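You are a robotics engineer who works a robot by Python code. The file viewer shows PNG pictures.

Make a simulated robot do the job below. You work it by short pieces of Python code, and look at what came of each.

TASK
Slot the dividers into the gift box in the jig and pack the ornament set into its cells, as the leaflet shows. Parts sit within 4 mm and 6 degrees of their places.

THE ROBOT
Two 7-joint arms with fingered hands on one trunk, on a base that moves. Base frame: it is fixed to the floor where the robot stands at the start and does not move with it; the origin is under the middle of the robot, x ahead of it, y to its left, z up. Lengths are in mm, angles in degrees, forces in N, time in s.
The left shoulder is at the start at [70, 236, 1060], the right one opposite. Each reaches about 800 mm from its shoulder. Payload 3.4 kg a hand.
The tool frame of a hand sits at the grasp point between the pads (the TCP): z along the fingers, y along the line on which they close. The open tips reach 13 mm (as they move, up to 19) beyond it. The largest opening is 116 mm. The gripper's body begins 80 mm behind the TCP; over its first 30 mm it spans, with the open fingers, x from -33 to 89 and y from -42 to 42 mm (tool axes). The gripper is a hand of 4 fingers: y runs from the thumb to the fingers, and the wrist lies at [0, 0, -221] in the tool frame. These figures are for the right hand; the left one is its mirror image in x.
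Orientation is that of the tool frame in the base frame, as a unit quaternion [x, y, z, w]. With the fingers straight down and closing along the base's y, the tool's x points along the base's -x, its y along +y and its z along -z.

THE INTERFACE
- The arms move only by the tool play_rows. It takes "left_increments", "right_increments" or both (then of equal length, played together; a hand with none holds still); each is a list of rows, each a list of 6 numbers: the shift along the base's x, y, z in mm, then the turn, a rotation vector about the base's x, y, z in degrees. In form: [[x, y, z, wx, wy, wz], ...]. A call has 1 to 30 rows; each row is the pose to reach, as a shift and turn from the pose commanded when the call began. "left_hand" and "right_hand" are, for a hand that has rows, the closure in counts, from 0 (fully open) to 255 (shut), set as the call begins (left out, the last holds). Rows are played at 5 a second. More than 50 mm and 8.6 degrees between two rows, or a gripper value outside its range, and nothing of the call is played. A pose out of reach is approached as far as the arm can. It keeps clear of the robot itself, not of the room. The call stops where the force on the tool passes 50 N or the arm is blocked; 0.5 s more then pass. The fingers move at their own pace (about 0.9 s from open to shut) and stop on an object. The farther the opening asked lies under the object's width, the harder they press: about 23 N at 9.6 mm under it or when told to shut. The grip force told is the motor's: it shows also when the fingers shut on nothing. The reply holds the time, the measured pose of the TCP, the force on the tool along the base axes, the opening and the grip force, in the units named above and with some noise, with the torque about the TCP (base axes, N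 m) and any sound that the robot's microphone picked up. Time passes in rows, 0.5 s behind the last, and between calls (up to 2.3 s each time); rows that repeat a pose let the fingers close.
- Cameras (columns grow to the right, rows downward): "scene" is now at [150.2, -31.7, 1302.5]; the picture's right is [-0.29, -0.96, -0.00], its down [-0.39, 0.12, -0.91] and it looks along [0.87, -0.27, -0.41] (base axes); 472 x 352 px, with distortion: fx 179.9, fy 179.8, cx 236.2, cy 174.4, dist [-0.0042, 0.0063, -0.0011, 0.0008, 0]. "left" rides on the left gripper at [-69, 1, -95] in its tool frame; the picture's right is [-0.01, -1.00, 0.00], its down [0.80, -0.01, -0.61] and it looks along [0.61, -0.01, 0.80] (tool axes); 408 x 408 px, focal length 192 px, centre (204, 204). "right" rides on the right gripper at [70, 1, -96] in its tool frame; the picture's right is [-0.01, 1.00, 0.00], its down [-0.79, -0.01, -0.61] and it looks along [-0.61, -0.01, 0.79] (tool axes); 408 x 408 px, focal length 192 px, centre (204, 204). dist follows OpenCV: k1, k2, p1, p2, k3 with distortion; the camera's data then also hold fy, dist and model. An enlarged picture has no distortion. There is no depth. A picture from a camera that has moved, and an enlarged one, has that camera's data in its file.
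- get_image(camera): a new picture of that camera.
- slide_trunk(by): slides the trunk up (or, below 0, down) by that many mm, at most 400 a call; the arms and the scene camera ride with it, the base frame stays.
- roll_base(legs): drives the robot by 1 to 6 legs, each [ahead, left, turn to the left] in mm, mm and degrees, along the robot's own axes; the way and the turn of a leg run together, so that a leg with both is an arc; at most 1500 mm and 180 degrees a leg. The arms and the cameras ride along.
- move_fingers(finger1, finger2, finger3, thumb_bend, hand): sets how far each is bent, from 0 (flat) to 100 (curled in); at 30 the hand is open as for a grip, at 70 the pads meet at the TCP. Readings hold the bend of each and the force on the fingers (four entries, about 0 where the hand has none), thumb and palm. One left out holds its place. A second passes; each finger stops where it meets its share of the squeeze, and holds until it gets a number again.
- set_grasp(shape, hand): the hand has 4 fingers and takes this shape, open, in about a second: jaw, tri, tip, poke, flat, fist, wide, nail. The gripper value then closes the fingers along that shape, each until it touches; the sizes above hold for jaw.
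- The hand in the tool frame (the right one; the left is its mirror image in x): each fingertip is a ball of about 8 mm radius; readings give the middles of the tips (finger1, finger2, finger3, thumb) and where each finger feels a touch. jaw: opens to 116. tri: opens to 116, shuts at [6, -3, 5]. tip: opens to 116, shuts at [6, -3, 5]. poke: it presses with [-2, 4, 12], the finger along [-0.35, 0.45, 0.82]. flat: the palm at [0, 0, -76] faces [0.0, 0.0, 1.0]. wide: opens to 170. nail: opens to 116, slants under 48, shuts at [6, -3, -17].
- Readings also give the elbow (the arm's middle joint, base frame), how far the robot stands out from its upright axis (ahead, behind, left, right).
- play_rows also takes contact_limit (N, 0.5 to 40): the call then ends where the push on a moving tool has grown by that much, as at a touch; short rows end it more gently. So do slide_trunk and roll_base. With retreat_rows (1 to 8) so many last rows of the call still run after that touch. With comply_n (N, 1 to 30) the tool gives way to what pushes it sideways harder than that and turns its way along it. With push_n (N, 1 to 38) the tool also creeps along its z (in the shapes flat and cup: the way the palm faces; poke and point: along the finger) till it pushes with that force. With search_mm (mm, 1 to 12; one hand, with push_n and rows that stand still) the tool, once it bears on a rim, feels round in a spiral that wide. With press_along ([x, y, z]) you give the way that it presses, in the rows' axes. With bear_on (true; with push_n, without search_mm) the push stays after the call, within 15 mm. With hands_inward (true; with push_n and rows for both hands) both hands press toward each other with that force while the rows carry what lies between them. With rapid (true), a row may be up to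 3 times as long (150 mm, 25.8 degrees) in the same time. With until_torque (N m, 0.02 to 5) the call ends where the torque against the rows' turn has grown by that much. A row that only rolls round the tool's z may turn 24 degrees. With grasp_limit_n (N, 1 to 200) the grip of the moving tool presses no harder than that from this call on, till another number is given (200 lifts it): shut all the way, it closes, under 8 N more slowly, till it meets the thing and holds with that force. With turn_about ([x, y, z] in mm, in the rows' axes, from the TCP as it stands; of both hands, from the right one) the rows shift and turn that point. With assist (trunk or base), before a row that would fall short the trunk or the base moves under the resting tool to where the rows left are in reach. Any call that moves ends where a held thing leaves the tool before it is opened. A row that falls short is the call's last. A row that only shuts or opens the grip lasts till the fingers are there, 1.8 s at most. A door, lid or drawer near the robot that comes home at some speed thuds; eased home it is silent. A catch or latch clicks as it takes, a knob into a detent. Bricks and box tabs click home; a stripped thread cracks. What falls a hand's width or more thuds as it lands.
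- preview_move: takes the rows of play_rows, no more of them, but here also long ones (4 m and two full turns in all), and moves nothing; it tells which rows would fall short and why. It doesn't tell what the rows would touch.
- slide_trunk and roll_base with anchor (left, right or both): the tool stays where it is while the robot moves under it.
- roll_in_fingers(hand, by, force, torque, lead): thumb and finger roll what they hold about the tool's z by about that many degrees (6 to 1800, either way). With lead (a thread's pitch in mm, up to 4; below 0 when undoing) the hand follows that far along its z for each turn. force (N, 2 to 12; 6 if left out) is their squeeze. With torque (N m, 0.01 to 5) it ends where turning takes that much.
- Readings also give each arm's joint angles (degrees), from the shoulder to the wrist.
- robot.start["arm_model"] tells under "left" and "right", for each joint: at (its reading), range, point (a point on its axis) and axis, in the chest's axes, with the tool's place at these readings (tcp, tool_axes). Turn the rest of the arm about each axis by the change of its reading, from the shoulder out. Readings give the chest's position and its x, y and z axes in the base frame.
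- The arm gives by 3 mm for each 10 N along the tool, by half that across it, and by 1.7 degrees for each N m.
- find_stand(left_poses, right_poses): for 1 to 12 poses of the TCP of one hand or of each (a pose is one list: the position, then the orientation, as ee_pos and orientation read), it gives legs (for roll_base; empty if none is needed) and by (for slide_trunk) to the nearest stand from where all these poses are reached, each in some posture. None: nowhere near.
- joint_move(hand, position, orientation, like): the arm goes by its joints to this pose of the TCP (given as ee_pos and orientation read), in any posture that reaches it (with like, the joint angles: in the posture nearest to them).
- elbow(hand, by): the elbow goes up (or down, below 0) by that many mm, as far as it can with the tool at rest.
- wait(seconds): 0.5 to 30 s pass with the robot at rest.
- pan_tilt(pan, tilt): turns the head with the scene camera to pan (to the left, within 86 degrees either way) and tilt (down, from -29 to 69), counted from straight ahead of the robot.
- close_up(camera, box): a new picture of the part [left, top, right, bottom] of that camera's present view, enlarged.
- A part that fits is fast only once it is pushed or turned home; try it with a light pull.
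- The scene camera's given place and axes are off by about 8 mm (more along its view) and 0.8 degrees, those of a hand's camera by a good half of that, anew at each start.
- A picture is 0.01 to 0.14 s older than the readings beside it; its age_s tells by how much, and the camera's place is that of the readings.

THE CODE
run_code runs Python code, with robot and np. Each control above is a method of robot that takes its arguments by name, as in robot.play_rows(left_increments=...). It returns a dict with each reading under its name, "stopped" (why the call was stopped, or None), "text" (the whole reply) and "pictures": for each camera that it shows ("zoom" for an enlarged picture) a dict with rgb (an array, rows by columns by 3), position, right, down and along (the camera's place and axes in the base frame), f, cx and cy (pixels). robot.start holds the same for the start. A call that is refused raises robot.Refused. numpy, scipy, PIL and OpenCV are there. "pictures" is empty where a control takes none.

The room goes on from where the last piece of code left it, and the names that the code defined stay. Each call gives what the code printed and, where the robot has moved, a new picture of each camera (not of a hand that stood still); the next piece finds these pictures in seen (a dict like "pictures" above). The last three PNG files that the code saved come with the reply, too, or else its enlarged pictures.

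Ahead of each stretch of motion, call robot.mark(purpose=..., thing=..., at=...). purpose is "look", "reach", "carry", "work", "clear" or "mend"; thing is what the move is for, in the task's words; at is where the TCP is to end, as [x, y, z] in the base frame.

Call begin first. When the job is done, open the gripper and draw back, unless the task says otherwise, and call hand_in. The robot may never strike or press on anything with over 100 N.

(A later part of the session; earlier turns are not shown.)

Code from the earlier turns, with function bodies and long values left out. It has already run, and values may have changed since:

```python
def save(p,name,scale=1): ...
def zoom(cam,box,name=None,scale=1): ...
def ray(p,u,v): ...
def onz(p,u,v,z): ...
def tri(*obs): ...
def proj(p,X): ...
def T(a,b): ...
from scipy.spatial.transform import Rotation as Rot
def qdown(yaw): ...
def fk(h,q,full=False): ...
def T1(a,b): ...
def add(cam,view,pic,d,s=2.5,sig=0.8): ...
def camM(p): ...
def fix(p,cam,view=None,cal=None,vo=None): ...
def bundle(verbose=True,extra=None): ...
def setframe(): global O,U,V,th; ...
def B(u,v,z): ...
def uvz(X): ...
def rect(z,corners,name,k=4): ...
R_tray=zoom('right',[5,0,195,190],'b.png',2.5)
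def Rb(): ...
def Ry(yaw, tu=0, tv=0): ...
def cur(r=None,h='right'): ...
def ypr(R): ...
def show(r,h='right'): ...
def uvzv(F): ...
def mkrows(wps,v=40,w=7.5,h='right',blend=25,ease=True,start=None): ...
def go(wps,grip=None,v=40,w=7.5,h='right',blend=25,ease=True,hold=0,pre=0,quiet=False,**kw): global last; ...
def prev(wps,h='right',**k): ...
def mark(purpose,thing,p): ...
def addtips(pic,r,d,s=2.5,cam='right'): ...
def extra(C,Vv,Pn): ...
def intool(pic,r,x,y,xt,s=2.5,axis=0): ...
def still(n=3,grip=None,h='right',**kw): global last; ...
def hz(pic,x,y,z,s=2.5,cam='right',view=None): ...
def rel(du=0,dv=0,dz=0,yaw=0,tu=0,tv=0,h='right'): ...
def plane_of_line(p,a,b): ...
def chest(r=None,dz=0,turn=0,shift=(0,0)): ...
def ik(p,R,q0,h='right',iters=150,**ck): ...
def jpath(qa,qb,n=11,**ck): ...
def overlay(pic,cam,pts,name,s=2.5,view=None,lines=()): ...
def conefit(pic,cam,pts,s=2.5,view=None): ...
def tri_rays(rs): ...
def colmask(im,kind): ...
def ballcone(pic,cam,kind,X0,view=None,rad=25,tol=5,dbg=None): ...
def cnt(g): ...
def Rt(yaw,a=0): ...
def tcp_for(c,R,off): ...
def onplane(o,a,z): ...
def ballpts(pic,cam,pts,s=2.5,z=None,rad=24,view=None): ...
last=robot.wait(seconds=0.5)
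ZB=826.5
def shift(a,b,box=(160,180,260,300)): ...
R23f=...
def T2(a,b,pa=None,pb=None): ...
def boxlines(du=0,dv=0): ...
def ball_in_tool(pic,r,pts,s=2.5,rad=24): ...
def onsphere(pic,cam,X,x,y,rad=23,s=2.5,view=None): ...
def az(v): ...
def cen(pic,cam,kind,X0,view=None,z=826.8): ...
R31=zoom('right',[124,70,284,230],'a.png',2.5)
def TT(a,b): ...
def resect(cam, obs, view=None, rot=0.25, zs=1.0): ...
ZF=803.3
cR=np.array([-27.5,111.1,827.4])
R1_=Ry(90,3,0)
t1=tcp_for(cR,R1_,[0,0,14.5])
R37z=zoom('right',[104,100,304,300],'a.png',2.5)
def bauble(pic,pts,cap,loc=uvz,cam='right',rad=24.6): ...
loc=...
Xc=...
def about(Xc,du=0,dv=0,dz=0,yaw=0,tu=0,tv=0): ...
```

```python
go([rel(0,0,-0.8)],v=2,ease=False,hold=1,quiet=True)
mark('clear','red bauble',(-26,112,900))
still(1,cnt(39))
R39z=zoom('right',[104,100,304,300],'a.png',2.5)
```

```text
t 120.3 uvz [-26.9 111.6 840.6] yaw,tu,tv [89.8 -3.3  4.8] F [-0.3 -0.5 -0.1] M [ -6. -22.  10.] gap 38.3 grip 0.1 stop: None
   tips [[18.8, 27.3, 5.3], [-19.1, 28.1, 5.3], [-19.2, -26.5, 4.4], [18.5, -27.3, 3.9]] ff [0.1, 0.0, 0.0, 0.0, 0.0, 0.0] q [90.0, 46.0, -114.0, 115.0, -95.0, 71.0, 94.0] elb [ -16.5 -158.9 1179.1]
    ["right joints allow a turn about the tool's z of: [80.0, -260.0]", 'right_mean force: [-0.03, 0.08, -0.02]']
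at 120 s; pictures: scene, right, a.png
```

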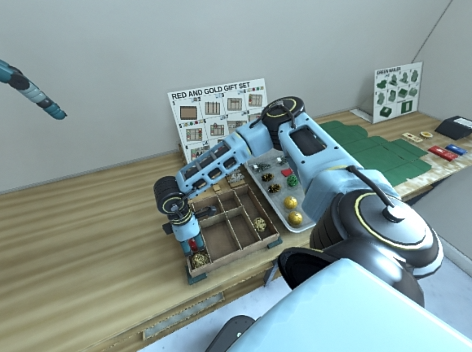

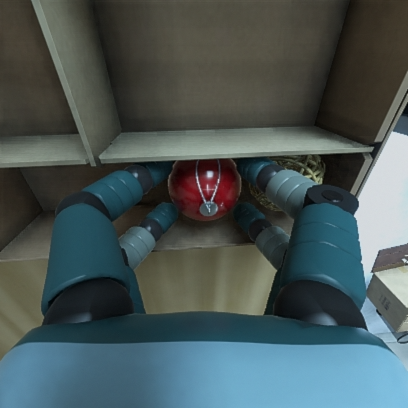

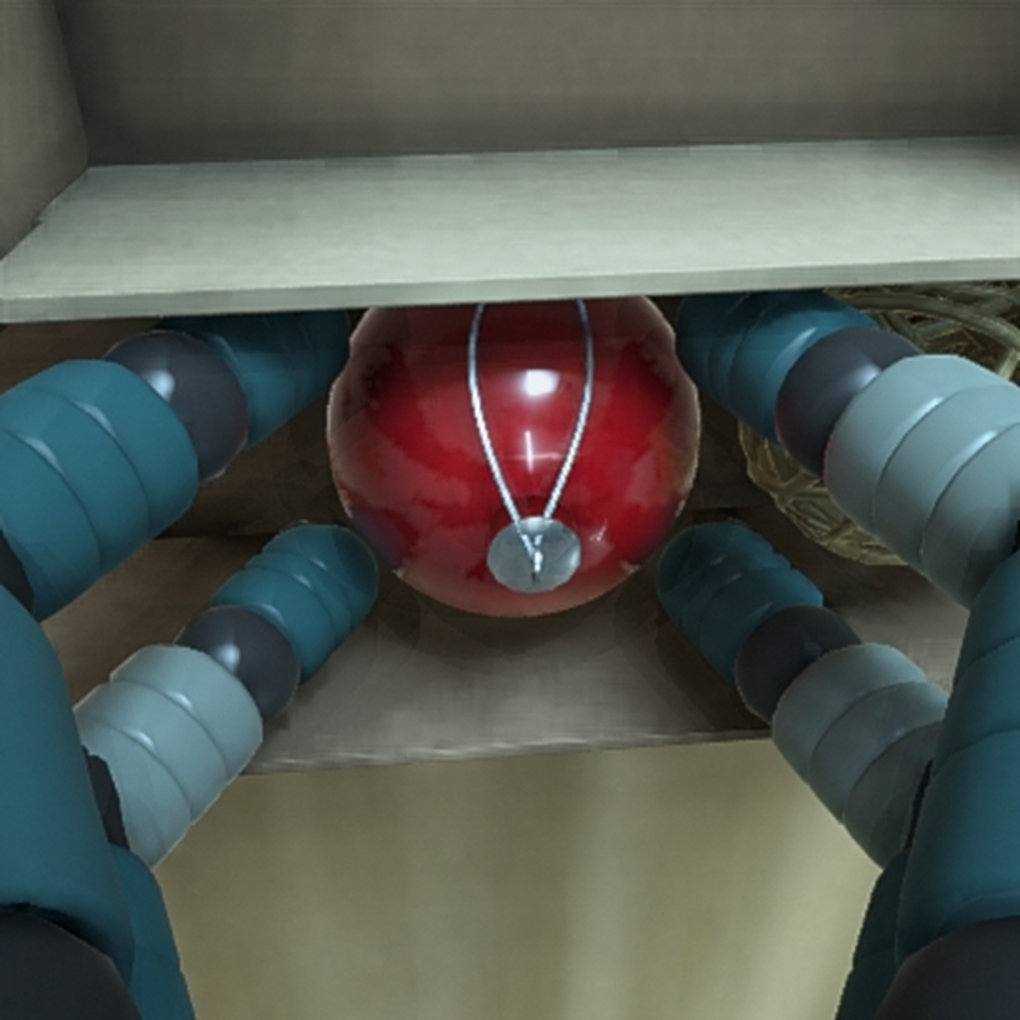

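```python
loc=resect('right',[(R39z,88,167,(28.05,79.45,ZF)),(R39z,510,278,(None,79.45,853.8)),(R39z,510,302,(None,81.95,853.8)),(R39z,260,774,(None,141.5,855.2)),(R39z,760,741,(None,141.5,855.2)),(R39z,1000,136,(None,79.45,ZF))])
Xc,d=bauble(R39z,[(327,430),(340,500),(395,575),(455,606),(515,617),(590,602),(645,565),(690,490),(701,425),(680,345),(648,298),(368,308)],(534,553),loc); print(loc(cur()[0]))
p=uvz(cur()[0]); Rg=Ry(90); c=(6,-421,ZB); tg=tcp_for(c,Rg,[0,0,3.5])
mark('reach','green ball',tg)
wp=[((p[0]+1.5,p[1]+0.3,875),Ry(90,-1,3)),((p[0]+3,p[1]-6,897),Rg),((-10,-90,900),None),((4,-405,897),None),((tg[0],tg[1],885),None),((tg[0],tg[1],864),None)]
rows=mkrows(wp[:1],v=12,w=3,blend=1,ease=False)
p1,R1_=B(*wp[0][0]),wp[0][1]
def chainrows(parts):
    # parts: list of (waypoints, kwargs); one flowing list of rows from the present pose
    p0,R0=cur(); st=(p0,R0); out=[]
    for w_,k in parts:
        rs=mkrows(w_,start=st,**k)
        for r_ in rs:
            P_=st[0]+r_[:3]; R_=Rot.from_rotvec(np.radians(r_[3:]))*st[1]
            out.append([float(x) for x in np.concatenate([P_-p0,np.degrees((R_*R0.inv()).as_rotvec())])])
        st=(P_,R_)
    return out
def goc(parts,grip=None,pre=0,hold=0,quiet=False,**kw):
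    global last
    rows=chainrows(parts); rows=[[0.]*6]*pre+rows+[rows[-1]]*hold
    if grip is not None: kw['right_hand']=int(grip)
    last=robot.play_rows(right_increments=rows,**kw)
    if not quiet: show(last)
goc([(wp[:1],dict(v=12,w=3,blend=1,ease=False)),(wp[1:],dict(v=42,w=8,blend=14))])
R40=zoom('right',[124,80,284,240],'a.png',2.5)
S40=zoom('scene',[175,225,235,280],'b.png',2.5)
```

```text
box offset [0.33, -0.39, 0.21, 0.07, 0.01, 0.01] rms 0.48
ball [-26.5 110.1 826.8] | on floor [-26.4 109.9 827.3] | cap leans toward +u 0.2, +v -0.7 deg
[-27.2 112.  840.3]
t 124.6 uvz [   5.6 -421.9  866. ] yaw,tu,tv [90.1  0.  -0. ] F [-0.3 -0.3 -0.4] M [ 6. 22. 20.] gap 39.2 grip 0.1 stop: None
   tips [[18.8, 27.3, 5.3], [-19.1, 28.1, 5.3], [-18.8, -27.8, 5.0], [18.5, -27.3, 3.9]] ff [0.0, 0.0, 0.1, 0.0, 0.0, 0.1] q [102.0, 123.0, -112.0, 89.0, -96.0, 78.0, -7.0] elb [-287.7 -354.4 1152.3]
    ["right joints allow a turn about the tool's z of: [180.0, -160.0]"]
at 125 s; pictures: scene, right, a.png, b.png
```

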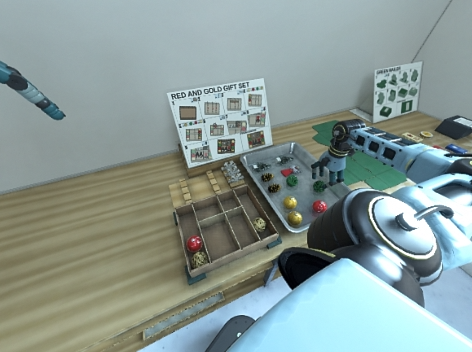

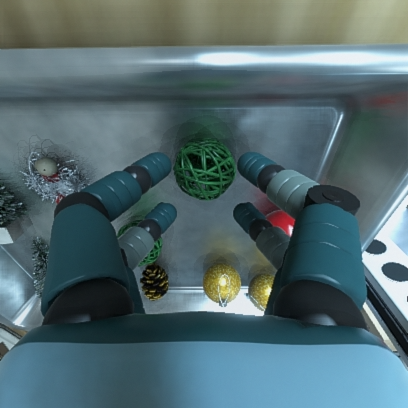

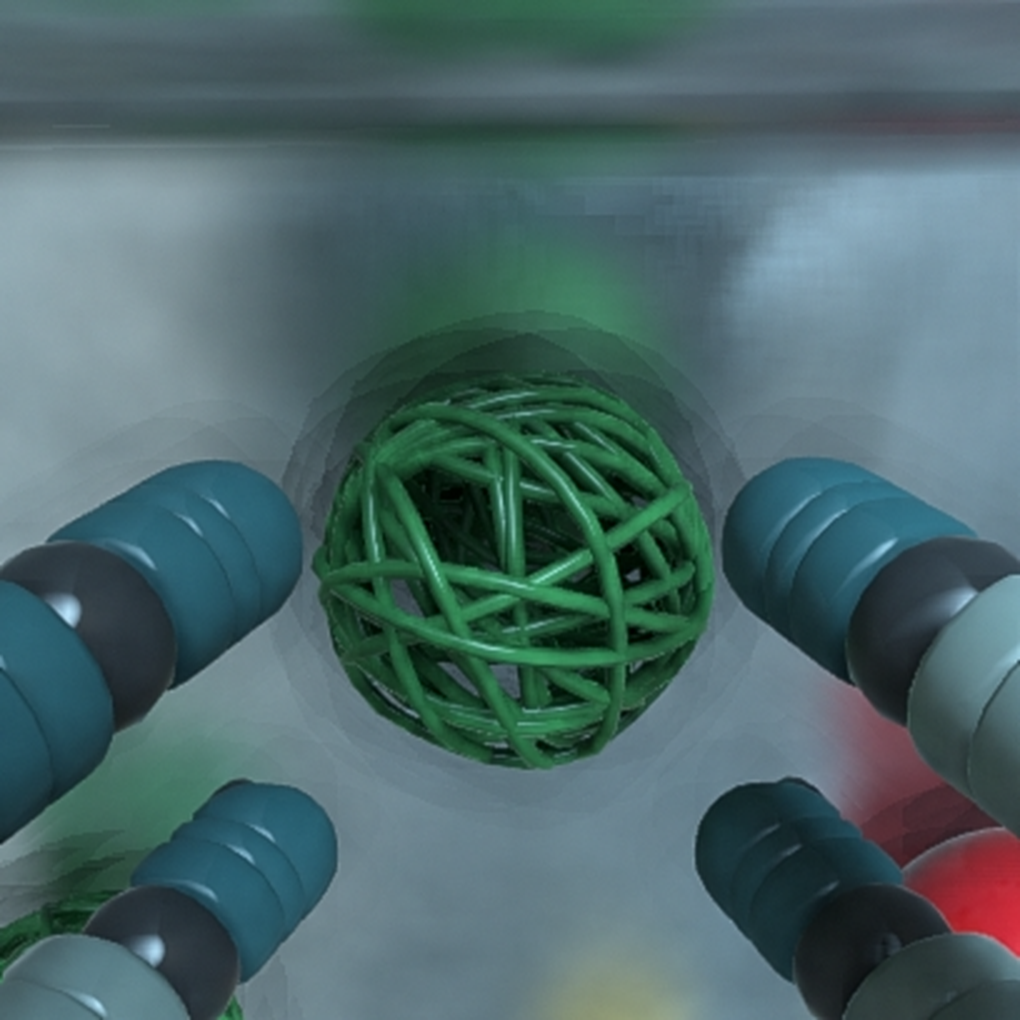

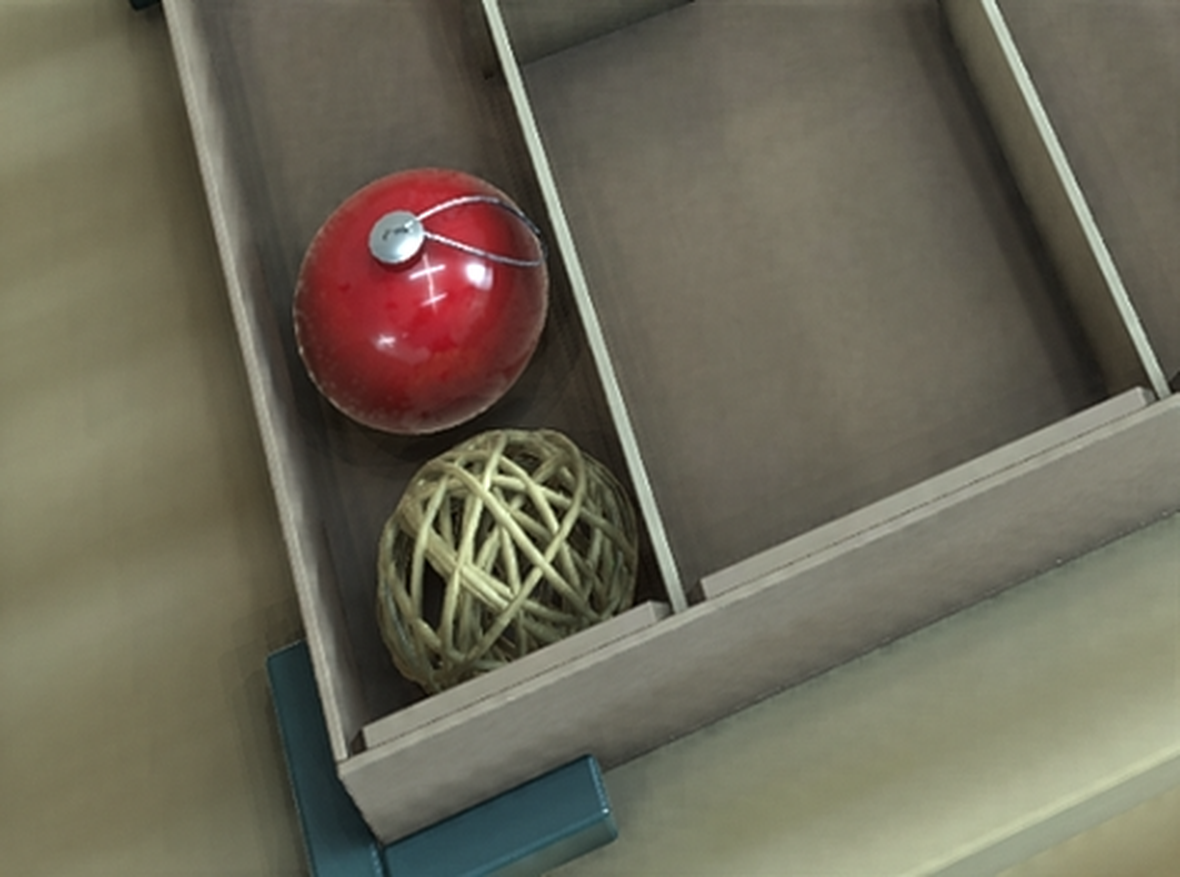

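```python
X,_=ballpts(R40,'right',[(313,570),(335,495),(380,428),(450,385),(530,372),(610,392),(675,455),(710,540),(708,620),(665,700),(600,753),(535,769),(450,752),(375,708),(335,650)])
def pick_ball(c,Rg,off=3.2,grip=cnt(42)):
    tg=tcp_for(c,Rg,[0,0,off])
    go([((tg[0],tg[1],tg[2]+22),Rg),(tg,None)],grip=grip,v=12,blend=3,quiet=True)
    still(4,255,grasp_limit_n=3)
pick_ball(uvz(X),Rg)
R41=zoom('right',[124,110,284,270])
mark('carry','green ball',(26,111,842))
p=uvz(cur()[0])
go([((p[0],p[1],897),None),((24,95,900),Ry(90)),((26,111,888),None),((26,111,872),None)],v=42,blend=14)
R42z=zoom('right',[84,80,324,320],'a.png',2.5)
```

```text
onZ [   5.4 -421.6  826.5] r 23.9 | byR [   5.4 -421.3  825.8]
t 127.3 uvz [   6.  -421.5  827.9] yaw,tu,tv [89.9 -0.2 -0. ] F [-0.3  0.  -0.6] M [ 6. 22.  0.] gap 32.6 grip 3.1 stop: None
   tips [[19.5, 22.9, 3.7], [-19.0, 22.8, 4.1], [-19.1, -24.5, 4.6], [19.2, -23.4, 4.1]] ff [2.5, 2.2, 2.9, 0.1, 1.9, 0.0] q [104.0, 121.0, -120.0, 86.0, -97.0, 72.0, -8.0] elb [-275.  -350.2 1147.3]
    ["right joints allow a turn about the tool's z of: [180.0, -160.0]", 'right_mean force: [0.17, 0.07, 0.08]', 'right_touch: [[14.9, 17.9, 2.4], [-14.2, 17.9, 1.8], [-15.2, -17.8, 3.3], [14.0, -19.5, 2.9]]']
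t 131.2 uvz [ 25.8 109.9 873.4] yaw,tu,tv [90.  -0.2  0.3] F [-0.7 -0.5 -0.2] M [-10.  -2. -20.] gap 32.7 grip 3.4 stop: None
   tips [[19.5, 22.9, 3.7], [-19.0, 22.8, 4.1], [-18.7, -23.0, 4.7], [19.2, -23.4, 4.1]] ff [2.2, 1.9, 2.6, 0.1, 1.6, 0.1] q [97.0, 49.0, -115.0, 112.0, -93.0, 70.0, 87.0] elb [ -20.  -174.4 1197.5]
    ["right joints allow a turn about the tool's z of: [80.0, -260.0]", 'right_touch: [[14.4, 17.9, 2.7], [-14.7, 17.9, 1.8], [-15.2, -18.6, 3.6], [13.9, -19.0, 2.7]]']
at 131 s; pictures: scene, right, a.png
```

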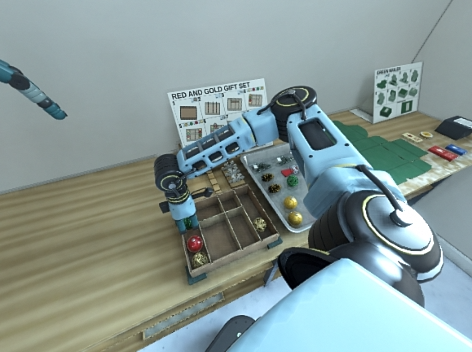

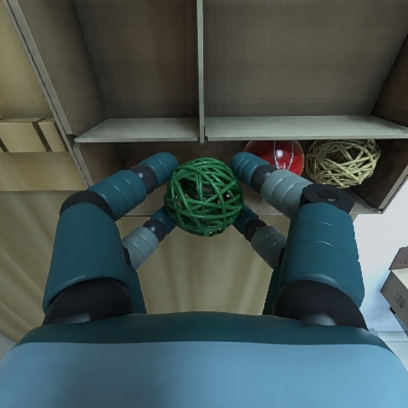

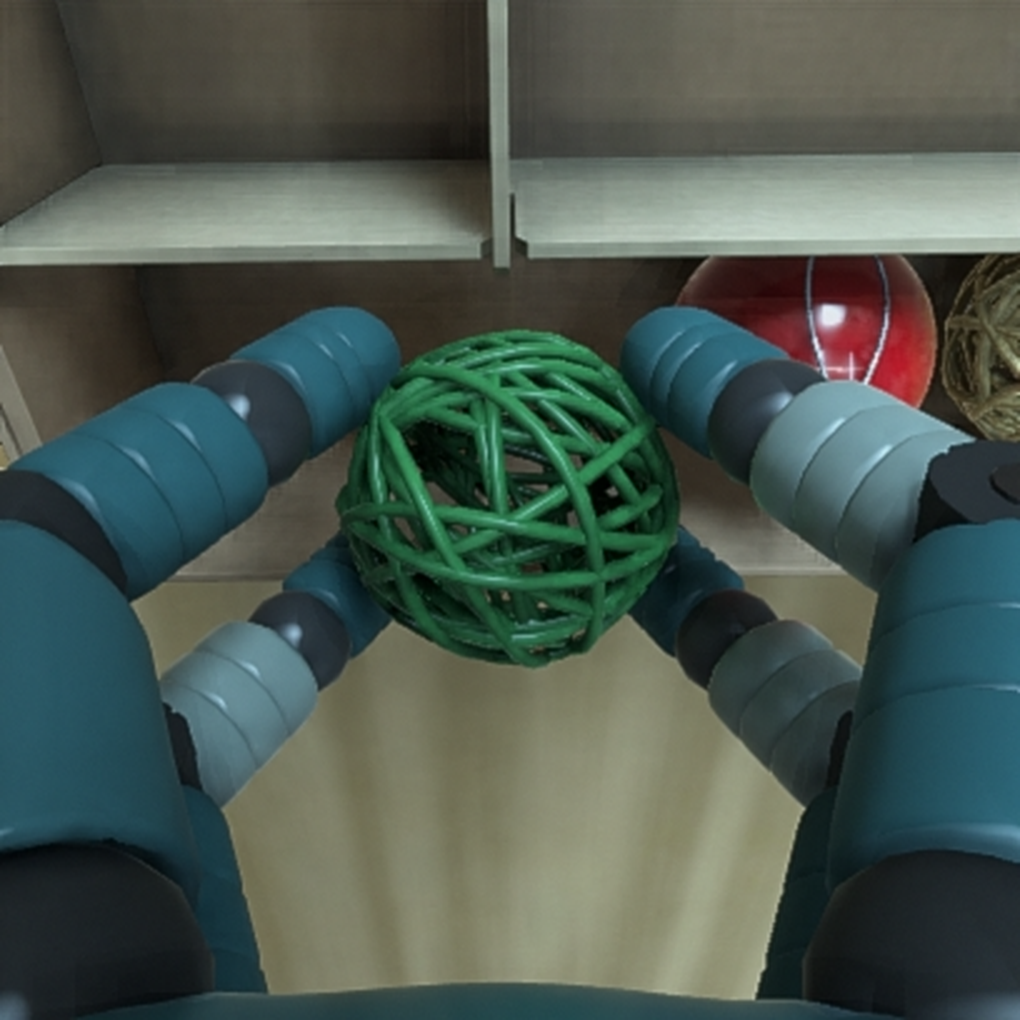

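```python
loc=resect('right',[(R42z,101,166,(107.2,79.45,ZF)),(R42z,498,20,(29.3,None,853.8)),(R42z,501,220,(29.3,None,853.8)),(R42z,300,245,(None,79.45,853.8)),(R42z,300,262,(None,81.95,853.8)),(R42z,800,238,(None,79.45,853.8)),(R42z,800,255,(None,81.95,853.8)),(R42z,200,581,(None,141.5,855.2)),(R42z,800,575,(None,141.5,855.2)),(R42z,900,153,(None,79.45,ZF))])
o,a,ang=conefit(R42z,'right',[(337,505),(358,435),(395,378),(450,342),(520,329),(590,348),(645,405),(678,480),(675,545),(640,605),(585,652),(530,667),(455,652),(395,618),(355,565)])
Xc=o+a*24.1/np.sin(ang); L=loc(Xc); T_=loc(cur()[0]); print('ball',L,'tcp',T_,cur()[1].inv().apply(Xc-cur()[0]))
du,dv=26.8-L[0],110.9-T_[1]; print(du,dv)
go([rel(du,dv,-5),rel(du,dv,843-T_[2])],v=5,w=1.5,blend=1,contact_limit=3,grasp_limit_n=1.5)
R43z=zoom('right',[104,100,304,300],'a.png',2.5)
```

```text
box offset [-0.98, -0.95, 0.22, 0.08, -0.03, 0.25] rms 0.48
ball [ 28.4 110.1 874.2] tcp [ 27.2 110.7 873. ] [ 0.6 -1.1 -1.2]
-1.5941061088406556 0.17285633018151714
t 133.2 uvz [ 24.  111.3 842.2] yaw,tu,tv [90.  -0.1  0.2] F [-0.3 -1.4 -0.7] M [  2. -10. -20.] gap 32.3 grip 1.8 stop: None
   tips [[19.5, 22.9, 3.7], [-18.7, 22.4, 6.0], [-19.2, -24.6, 3.6], [18.6, -24.4, 4.4]] ff [1.3, 1.1, 2.0, 0.0, 1.4, 0.1] q [93.0, 48.0, -116.0, 110.0, -97.0, 67.0, 88.0] elb [ -15.  -167.6 1187.7]
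    ["right joints allow a turn about the tool's z of: [80.0, -260.0]", 'right_touch: [[14.0, 17.1, 3.3], [-15.3, 17.8, 2.9], [-15.7, -19.3, 3.5], [14.6, -19.0, 3.9]]']
at 133 s; pictures: scene, right, a.png
```

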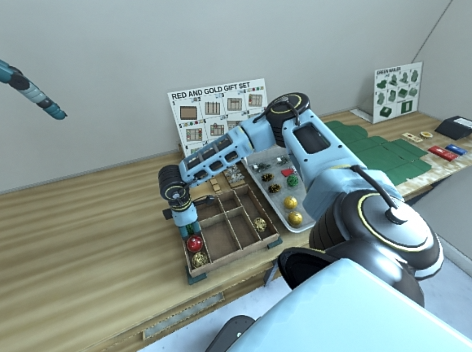

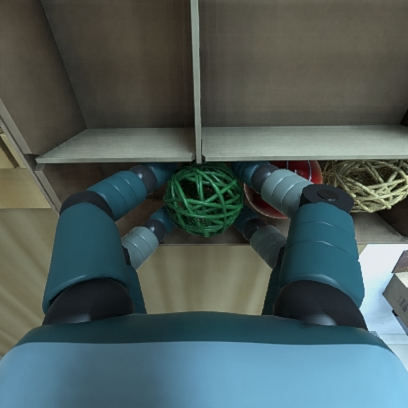

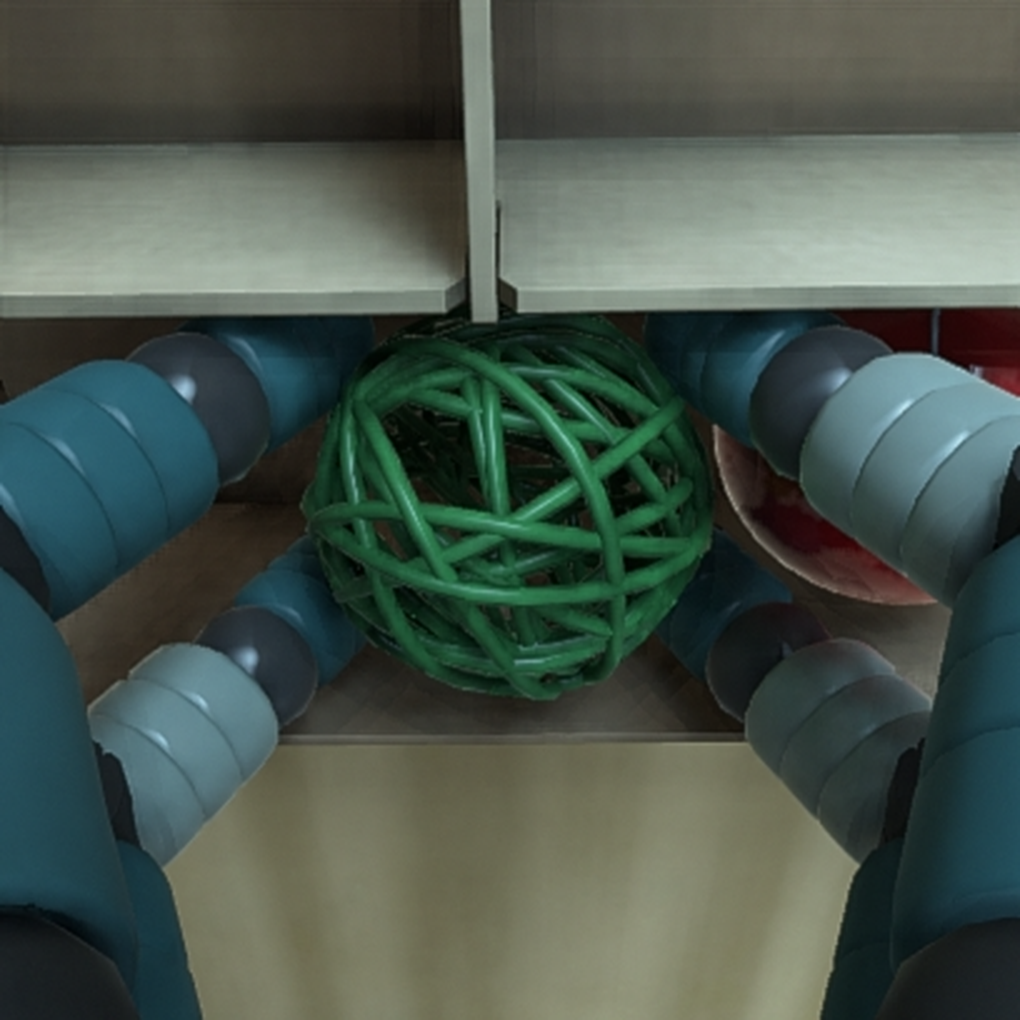

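```python
loc=resect('right',[(R43z,476,20,(29.3,None,853.8)),(R43z,483,260,(29.3,None,853.8)),(R43z,200,291,(None,79.45,853.8)),(R43z,200,316,(None,81.95,853.8)),(R43z,800,286,(None,79.45,853.8)),(R43z,800,310,(None,81.95,853.8)),(R43z,300,745,(None,141.5,855.2)),(R43z,720,742,(None,141.5,855.2)),(R43z,900,134,(None,79.45,ZF)),(R43z,100,145,(None,79.45,ZF))])
o,a,ang=conefit(R43z,'right',[(303,505),(330,415),(375,348),(430,315),(595,315),(660,370),(700,440),(715,520),(690,590),(640,645),(590,684),(540,698),(460,685),(385,648),(330,580)])
Xc=o+a*24.1/np.sin(ang); L=loc(Xc); T_=loc(cur()[0]); print('ball',L,'tcp',T_)
du=27.3-L[0]
go([rel(du,0,844.5-T_[2])],v=3,ease=False,hold=1,quiet=True)
mark('clear','green ball',(26,111,900))
still(1,cnt(41))
R44z=zoom('right',[104,100,304,300],'a.png',2.5)
```

```text
box offset [-1.9, -0.26, -0.29, 0.1, 0.0, 0.13] rms 0.6
ball [ 27.2 111.6 842.2] tcp [ 26.1 111.4 842.3]
t 135.3 uvz [ 24.8 111.5 845.5] yaw,tu,tv [90.  -0.1  0.2] F [-0.6 -0.  -0.4] M [  6.  22. -20.] gap 41.7 grip 0.0 stop: None
   tips [[19.5, 27.9, 3.4], [-19.6, 29.7, 5.9], [-18.2, -28.4, 3.4], [18.3, -28.0, 4.5]] ff [0.0, 0.0, 0.0, 0.1, 0.1, 0.0] q [93.0, 48.0, -116.0, 111.0, -97.0, 67.0, 88.0] elb [ -15.8 -165.7 1192.4]
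    ["right joints allow a turn about the tool's z of: [80.0, -260.0]", 'right_mean force: [-0.27, 0.03, -0.15]']
at 135 s; pictures: scene, right, a.png
```

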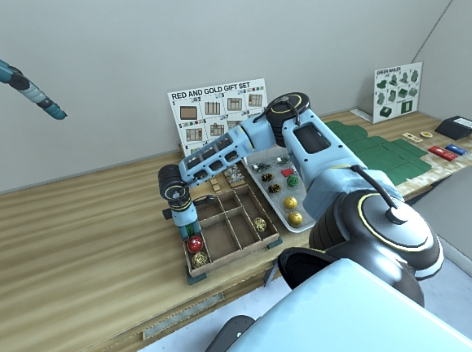

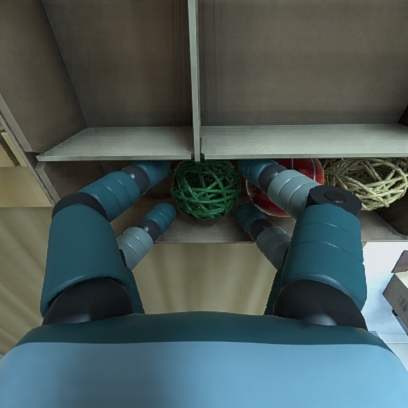

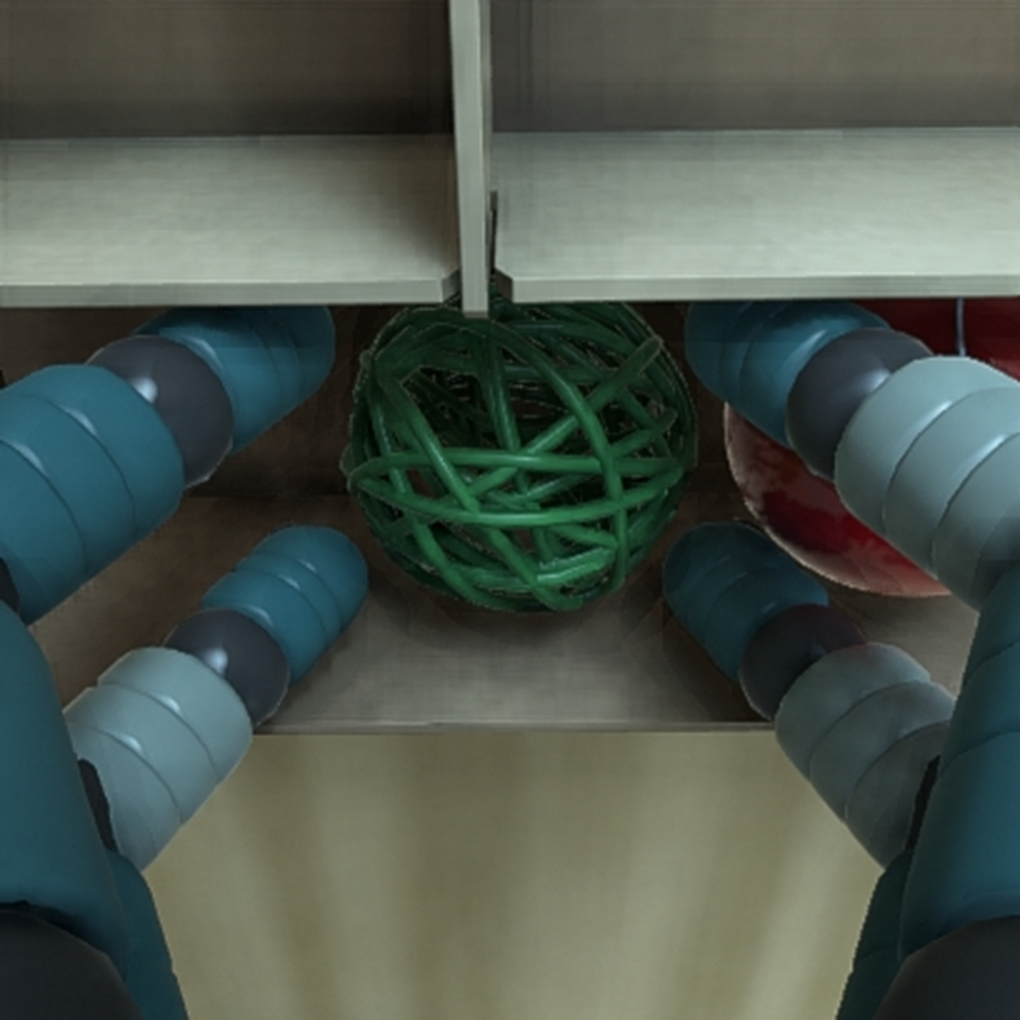

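```python
print('red before',loc(onplane(*conefit(R43z,'right',[(712,440),(722,485),(745,530),(790,572),(840,595),(890,604),(935,603)])[:2],827.4)))
Xa=Xc
loc=resect('right',[(R44z,466,20,(29.3,None,853.8)),(R44z,474,260,(29.3,None,853.8)),(R44z,200,283,(None,79.45,853.8)),(R44z,200,306,(None,81.95,853.8)),(R44z,800,276,(None,79.45,853.8)),(R44z,800,299,(None,81.95,853.8)),(R44z,280,735,(None,141.5,855.2)),(R44z,750,730,(None,141.5,855.2)),(R44z,900,128,(None,79.45,ZF)),(R44z,100,139,(None,79.45,ZF))])
print('red after',loc(onplane(*conefit(R44z,'right',[(724,420),(732,470),(755,515),(800,562),(850,587),(900,596),(945,594)])[:2],827.4)))
o,a,ang=conefit(R44z,'right',[(342,465),(360,360),(405,308),(625,303),(675,355),(697,430),(685,490),(650,550),(610,592),(565,611),(490,606),(420,577),(372,530)])
Xb=o+a*24.1/np.sin(ang); print('green',loc(Xb),loc(onplane(o,a,827)),'tcp',loc(cur()[0]))
A_=np.array([onsphere(R43z,'right',Xa,*p_) for p_ in [(505,525),(590,474),(617,589),(422,515)]]); B_=np.array([onsphere(R44z,'right',Xb,*p_) for p_ in [(525,458),(580,405),(615,505),(440,457)]])
Rr,e=Rot.align_vectors(B_,A_); print('turn',uvzv(np.degrees(Rr.as_rotvec())),e)
```

```text
red before [-24.4 110.2 827.5]
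box offset [-0.72, -0.43, -0.73, 0.08, -0.0, 0.1] rms 0.59
red after [-27.1 110.  828. ]
green [ 25.2 115.3 825. ] [ 25.2 113.6 827.6] tcp [ 25.7 111.9 846.1]
turn [-1.5 -2.7  5.5] 0.059930317063447654
at 135 s; pictures: none, as the robot has not moved
```

```python
print('left floor',hz(R23f,400,160,802),'left rim in',hz(R23f,400,245,850),'out',hz(R23f,400,302,850))
print('front floor',hz(R31,700,215,802),hz(R31,700,185,805),'rim in',hz(R31,700,20,850))
print('corner rim',[hz(R23f,x,y,850) for x,y in [(740,245),(800,225),(860,150),(935,10)]])
print('right floor',hz(R40,500,145,802))
print(uvz(tri((fix(R23f,'right'),690/2.5,172/2.5),(fix(R_tray,'right','r1'),975/2.5,60/2.5))[0]))
```

```text
left floor [   8.8 -208.6  802. ] left rim in [   2.3 -189.5  850. ] out [   4.5 -174.1  850. ]
front floor [-107.8 -400.7  802. ] [-111.5 -401.   805. ] rim in [-130.1 -406.2  850. ]
corner rim [array([ -94.5, -188.7,  850. ]), array([-109.7, -193.5,  850. ]), array([-119.2, -210.1,  850. ]), array([-125.3, -235.2,  850. ])]
right floor [   7.  -465.1  802. ]
[-100.7 -206.9  777.6]
at 135 s; pictures: none, as the robot has not moved
```

```python
p=uvz(cur()[0]); Rg=Ry(177); c=(-15.5,-258.3,ZB); tg=tcp_for(c,Rg,[0,0,4.3])
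mark('reach','gold bauble',tg)
goc([([((p[0]+1,p[1],878),None)],dict(v=12,blend=1,ease=False)),([((p[0],p[1]-6,898),Ry(92)),((-13,-243,900),Rg),((tg[0],tg[1],888),None),((tg[0],tg[1],870),None)],dict(v=42,w=8.3,blend=14))],grip=cnt(42))
R45=zoom('right',[124,70,284,230],'a.png',2.5)
S45=zoom('scene',[168,200,248,285],'b.png',2.5)
L45=zoom('left',[235,90,315,170],'c.png',2.5)
```

```text
t 139.4 uvz [ -17.3 -259.1  868.2] yaw,tu,tv [176.8   0.1   0.1] F [-0.2  0.3  0.9] M [39.  8.  0.] gap 41.7 grip 0.0 stop: None
   tips [[18.8, 29.0, 4.1], [-19.6, 29.7, 5.9], [-19.6, -28.6, 3.7], [17.9, -28.7, 3.8]] ff [0.0, 0.0, 0.0, 0.0, 0.0, 0.1] q [99.0, 125.0, -114.0, 122.0, -104.0, 79.0, -63.0] elb [-298.8 -354.5 1153.4]
    ["right joints allow a turn about the tool's z of: [250.0, -110.0]"]
at 139 s; pictures: scene, right, a.png, b.png, c.png
```

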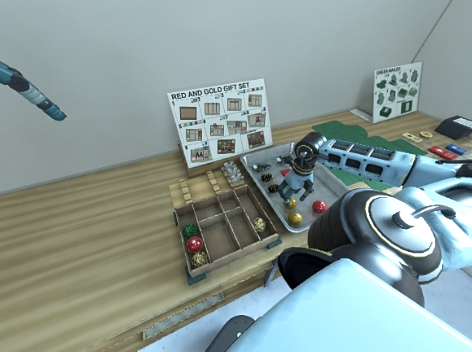

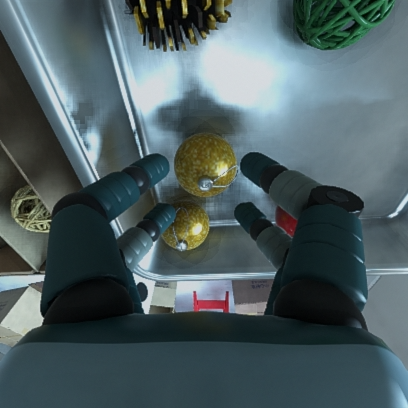

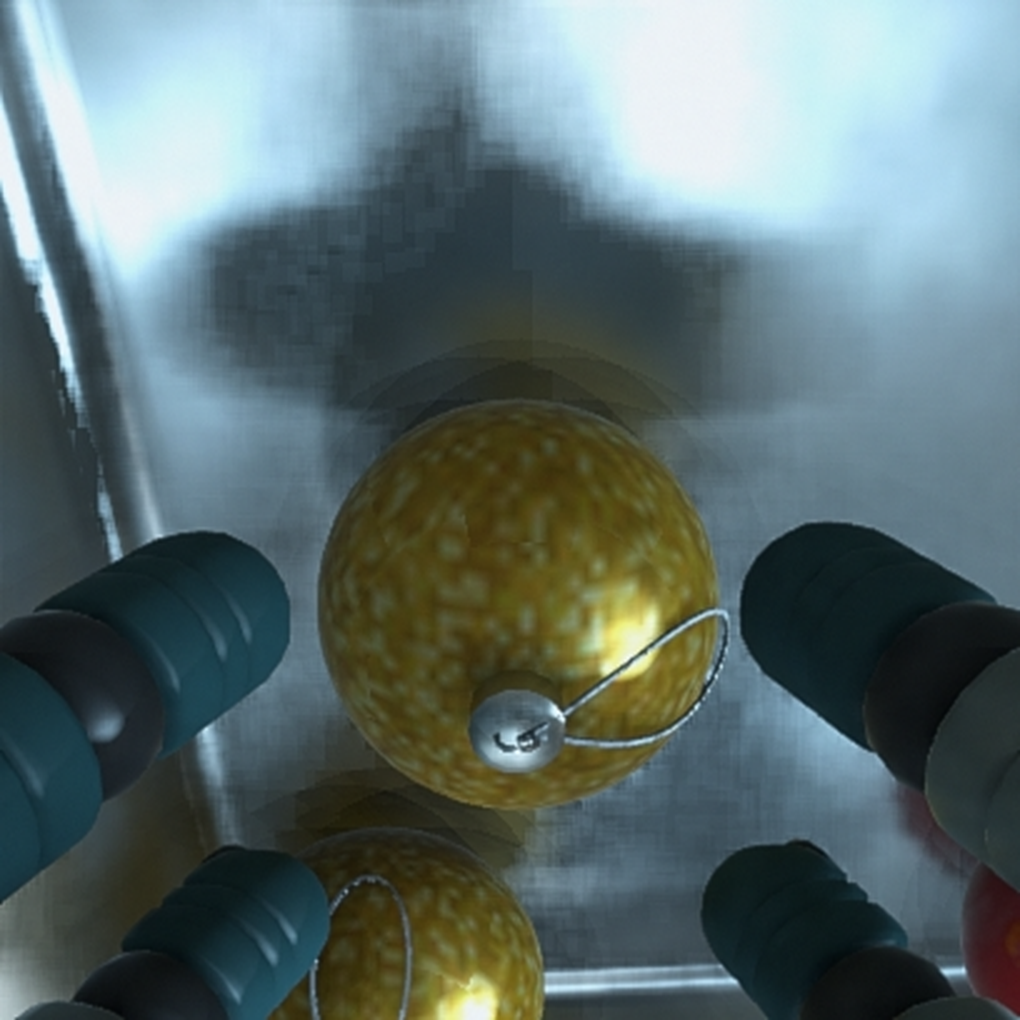

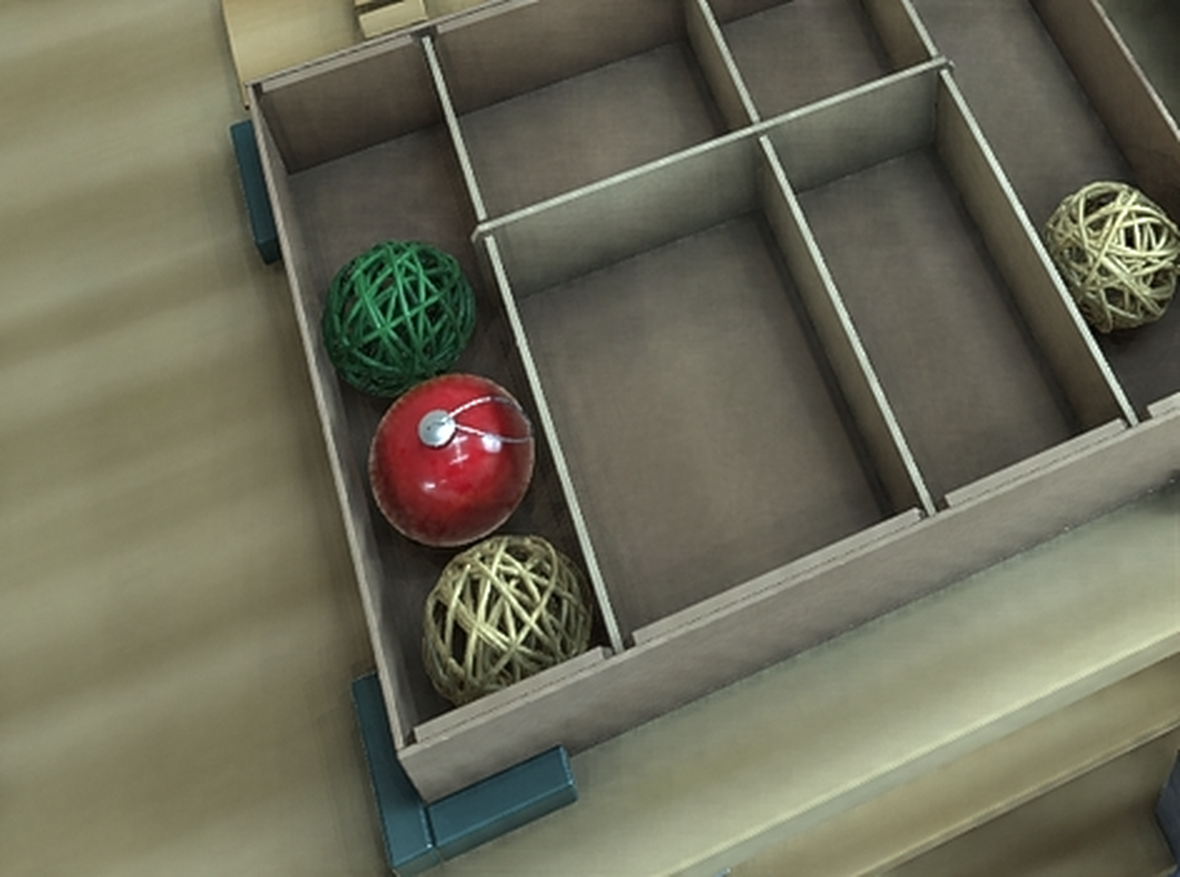

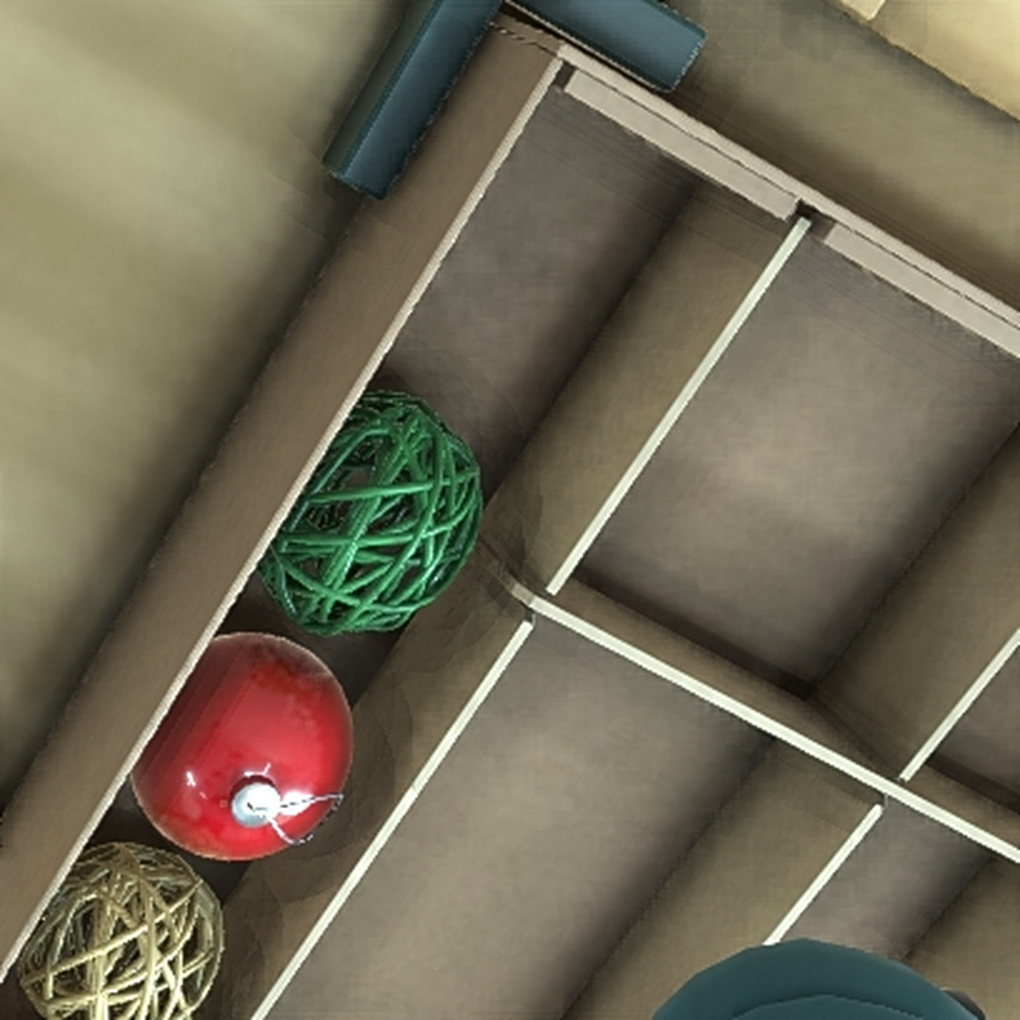

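```python
def T3(S,L,a,b): return tri((fix(S,'scene'),a[0]/2.5,a[1]/2.5),(fix(L,'left'),b[0]/2.5,b[1]/2.5))
ref=[]
for n,a,b,Lc in [('BL',(246,84),(562,43),(113.2,141.5,855.2)),('x1',(486,229),(541,607),(29.3,80.7,853.8)),('x2',(760,128),(892,792),(29.3,-13.7,853.8)),('d1 end',(426,39),(806,221),(110.5,80.7,853.8))]:
    Y,e=T3(S45,L45,a,b); print(n,uvz(Y)-Lc,e); ref.append(uvz(Y)-Lc)
off=np.mean(ref,0)
def ball2(S,L,ps,pl,off):
    cs=conefit(S,'scene',ps); cl=conefit(L,'left',pl); X,e=tri_rays([cs[:2],cl[:2]])
    print('  ball',uvz(X)-off,e,[round(float(np.linalg.norm(X-c[0])*np.sin(c[2])),1) for c in (cs,cl)]); return X
Xg=ball2(S45,L45,[(322,325),(335,280),(365,250),(405,240),(445,254),(472,290),(474,325),(455,360),(385,397),(345,380)],[(258,572),(285,612),(325,634),(385,630),(440,592),(475,540),(482,490),(455,435),(415,398),(375,392)],off)
Xr=ball2(S45,L45,[(369,470),(382,420),(415,385),(455,373),(500,388),(530,425),(533,465),(510,515),(470,542),(440,547),(395,528)],[(131,770),(150,820),(190,852),(235,860),(290,845),(335,800),(353,745),(340,690),(300,648),(255,632),(215,637)],off)
Y,e=T3(S45,L45,(436,427),(256,805)); print('cap',uvzv(Y-Xr),e)
Xs=ball2(S45,L45,[(422,640),(432,590),(462,552),(505,535),(545,540),(580,572),(593,610),(588,645),(455,703),(432,678)],[(17,965),(30,1000),(90,848),(130,842),(175,855),(210,895),(225,945),(212,990)],off)
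pts=[(318,600),(335,520),(380,455),(445,413),(520,398),(595,415),(665,465),(705,530),(719,600),(700,690),(650,760),(590,797),(520,810),(440,793),(375,745),(332,675)]
Xc,d=bauble(R45,pts,(517,730)); X,_=ballpts(R45,'right',pts)
print([az(onsphere(R45,'right',Xc,*p_,rad=25.3)) for p_ in [(660,640),(670,732),(722,625)]])
```

```text
BL [-1.7  0.9 -0.6] [0.2, 0.2]
x1 [-2.2  0.5 -1.3] [0.5, 0.5]
x2 [-2.1  0.8 -1.2] [0.2, 0.2]
d1 end [-3.3  0.7 -1.2] [0.5, 0.5]
  ball [ 25.5 114.8 827.2] [0.4, 0.4] [24.1, 24.0]
  ball [-27.9 110.3 828.7] [0.3, 0.3] [24.7, 24.5]
cap [-2.6  0.8 28.5] [0.2, 0.2]
  ball [-81.2 107.7 826.6] [0.1, 0.1] [24.2, 24.1]
ball [ -13.6 -258.6  826.8] | on floor [ -13.2 -258.6  827.6] | cap leans toward +u 0.6, +v 0.3 deg
   onZ [ -13.8 -258.6  826.5] r 24.7 | byR [ -11.9 -258.7  830.2]
[(-72.3, 49.4), (-116.4, 40.5), (-89.0, 17.6)]
at 139 s; pictures: none, as the robot has not moved
```

```python
Rg=Ry(178); c=(-13.8,-258.6,826.6); tg=tcp_for(c,Rg,[0,0,4.0])
go([((tg[0],tg[1],tg[2]+22),Rg),(tg,None)],v=12,blend=3)
still(5,255,grasp_limit_n=2)
R46=zoom('right',[124,110,284,270],'a.png',2.5)
```

```text
t 140.7 uvz [ -11.8 -258.8  830.8] yaw,tu,tv [177.9  -0.    0.5] F [-0.6  0.6 -0.3] M [  6.  22. -30.] gap 41.7 grip 0.1 stop: None
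   tips [[18.8, 29.0, 4.1], [-19.6, 29.7, 5.9], [-19.6, -28.6, 3.7], [17.9, -28.7, 3.8]] ff [0.0, 0.0, 0.0, 0.0, 0.0, 0.1] q [100.0, 122.0, -122.0, 119.0, -106.0, 73.0, -63.0] elb [-287.8 -352.3 1152. ]
    ["right joints allow a turn about the tool's z of: [250.0, -110.0]"]
t 142.1 uvz [ -11.8 -258.7  830.9] yaw,tu,tv [177.9   0.1   0.4] F [-0.5  0.2  0.7] M [ 0.  0. 50.] gap 36.0 grip 1.7 stop: None
   tips [[18.4, 24.6, 5.3], [-18.8, 24.9, 4.5], [-19.3, -25.0, 3.8], [18.1, -25.9, 4.0]] ff [1.0, 1.6, 1.5, 0.0, 1.2, 0.0] q [100.0, 122.0, -122.0, 119.0, -106.0, 72.0, -63.0] elb [-287.8 -352.3 1152. ]
    ["right joints allow a turn about the tool's z of: [250.0, -110.0]", 'right_mean force: [0.02, 0.07, 0.02]', 'right_touch: [[15.2, 20.8, 3.6], [-15.6, 19.5, 3.7], [-15.7, -19.1, 4.2], [14.0, -19.7, 5.1]]']
at 142 s; pictures: scene, right, a.png
```

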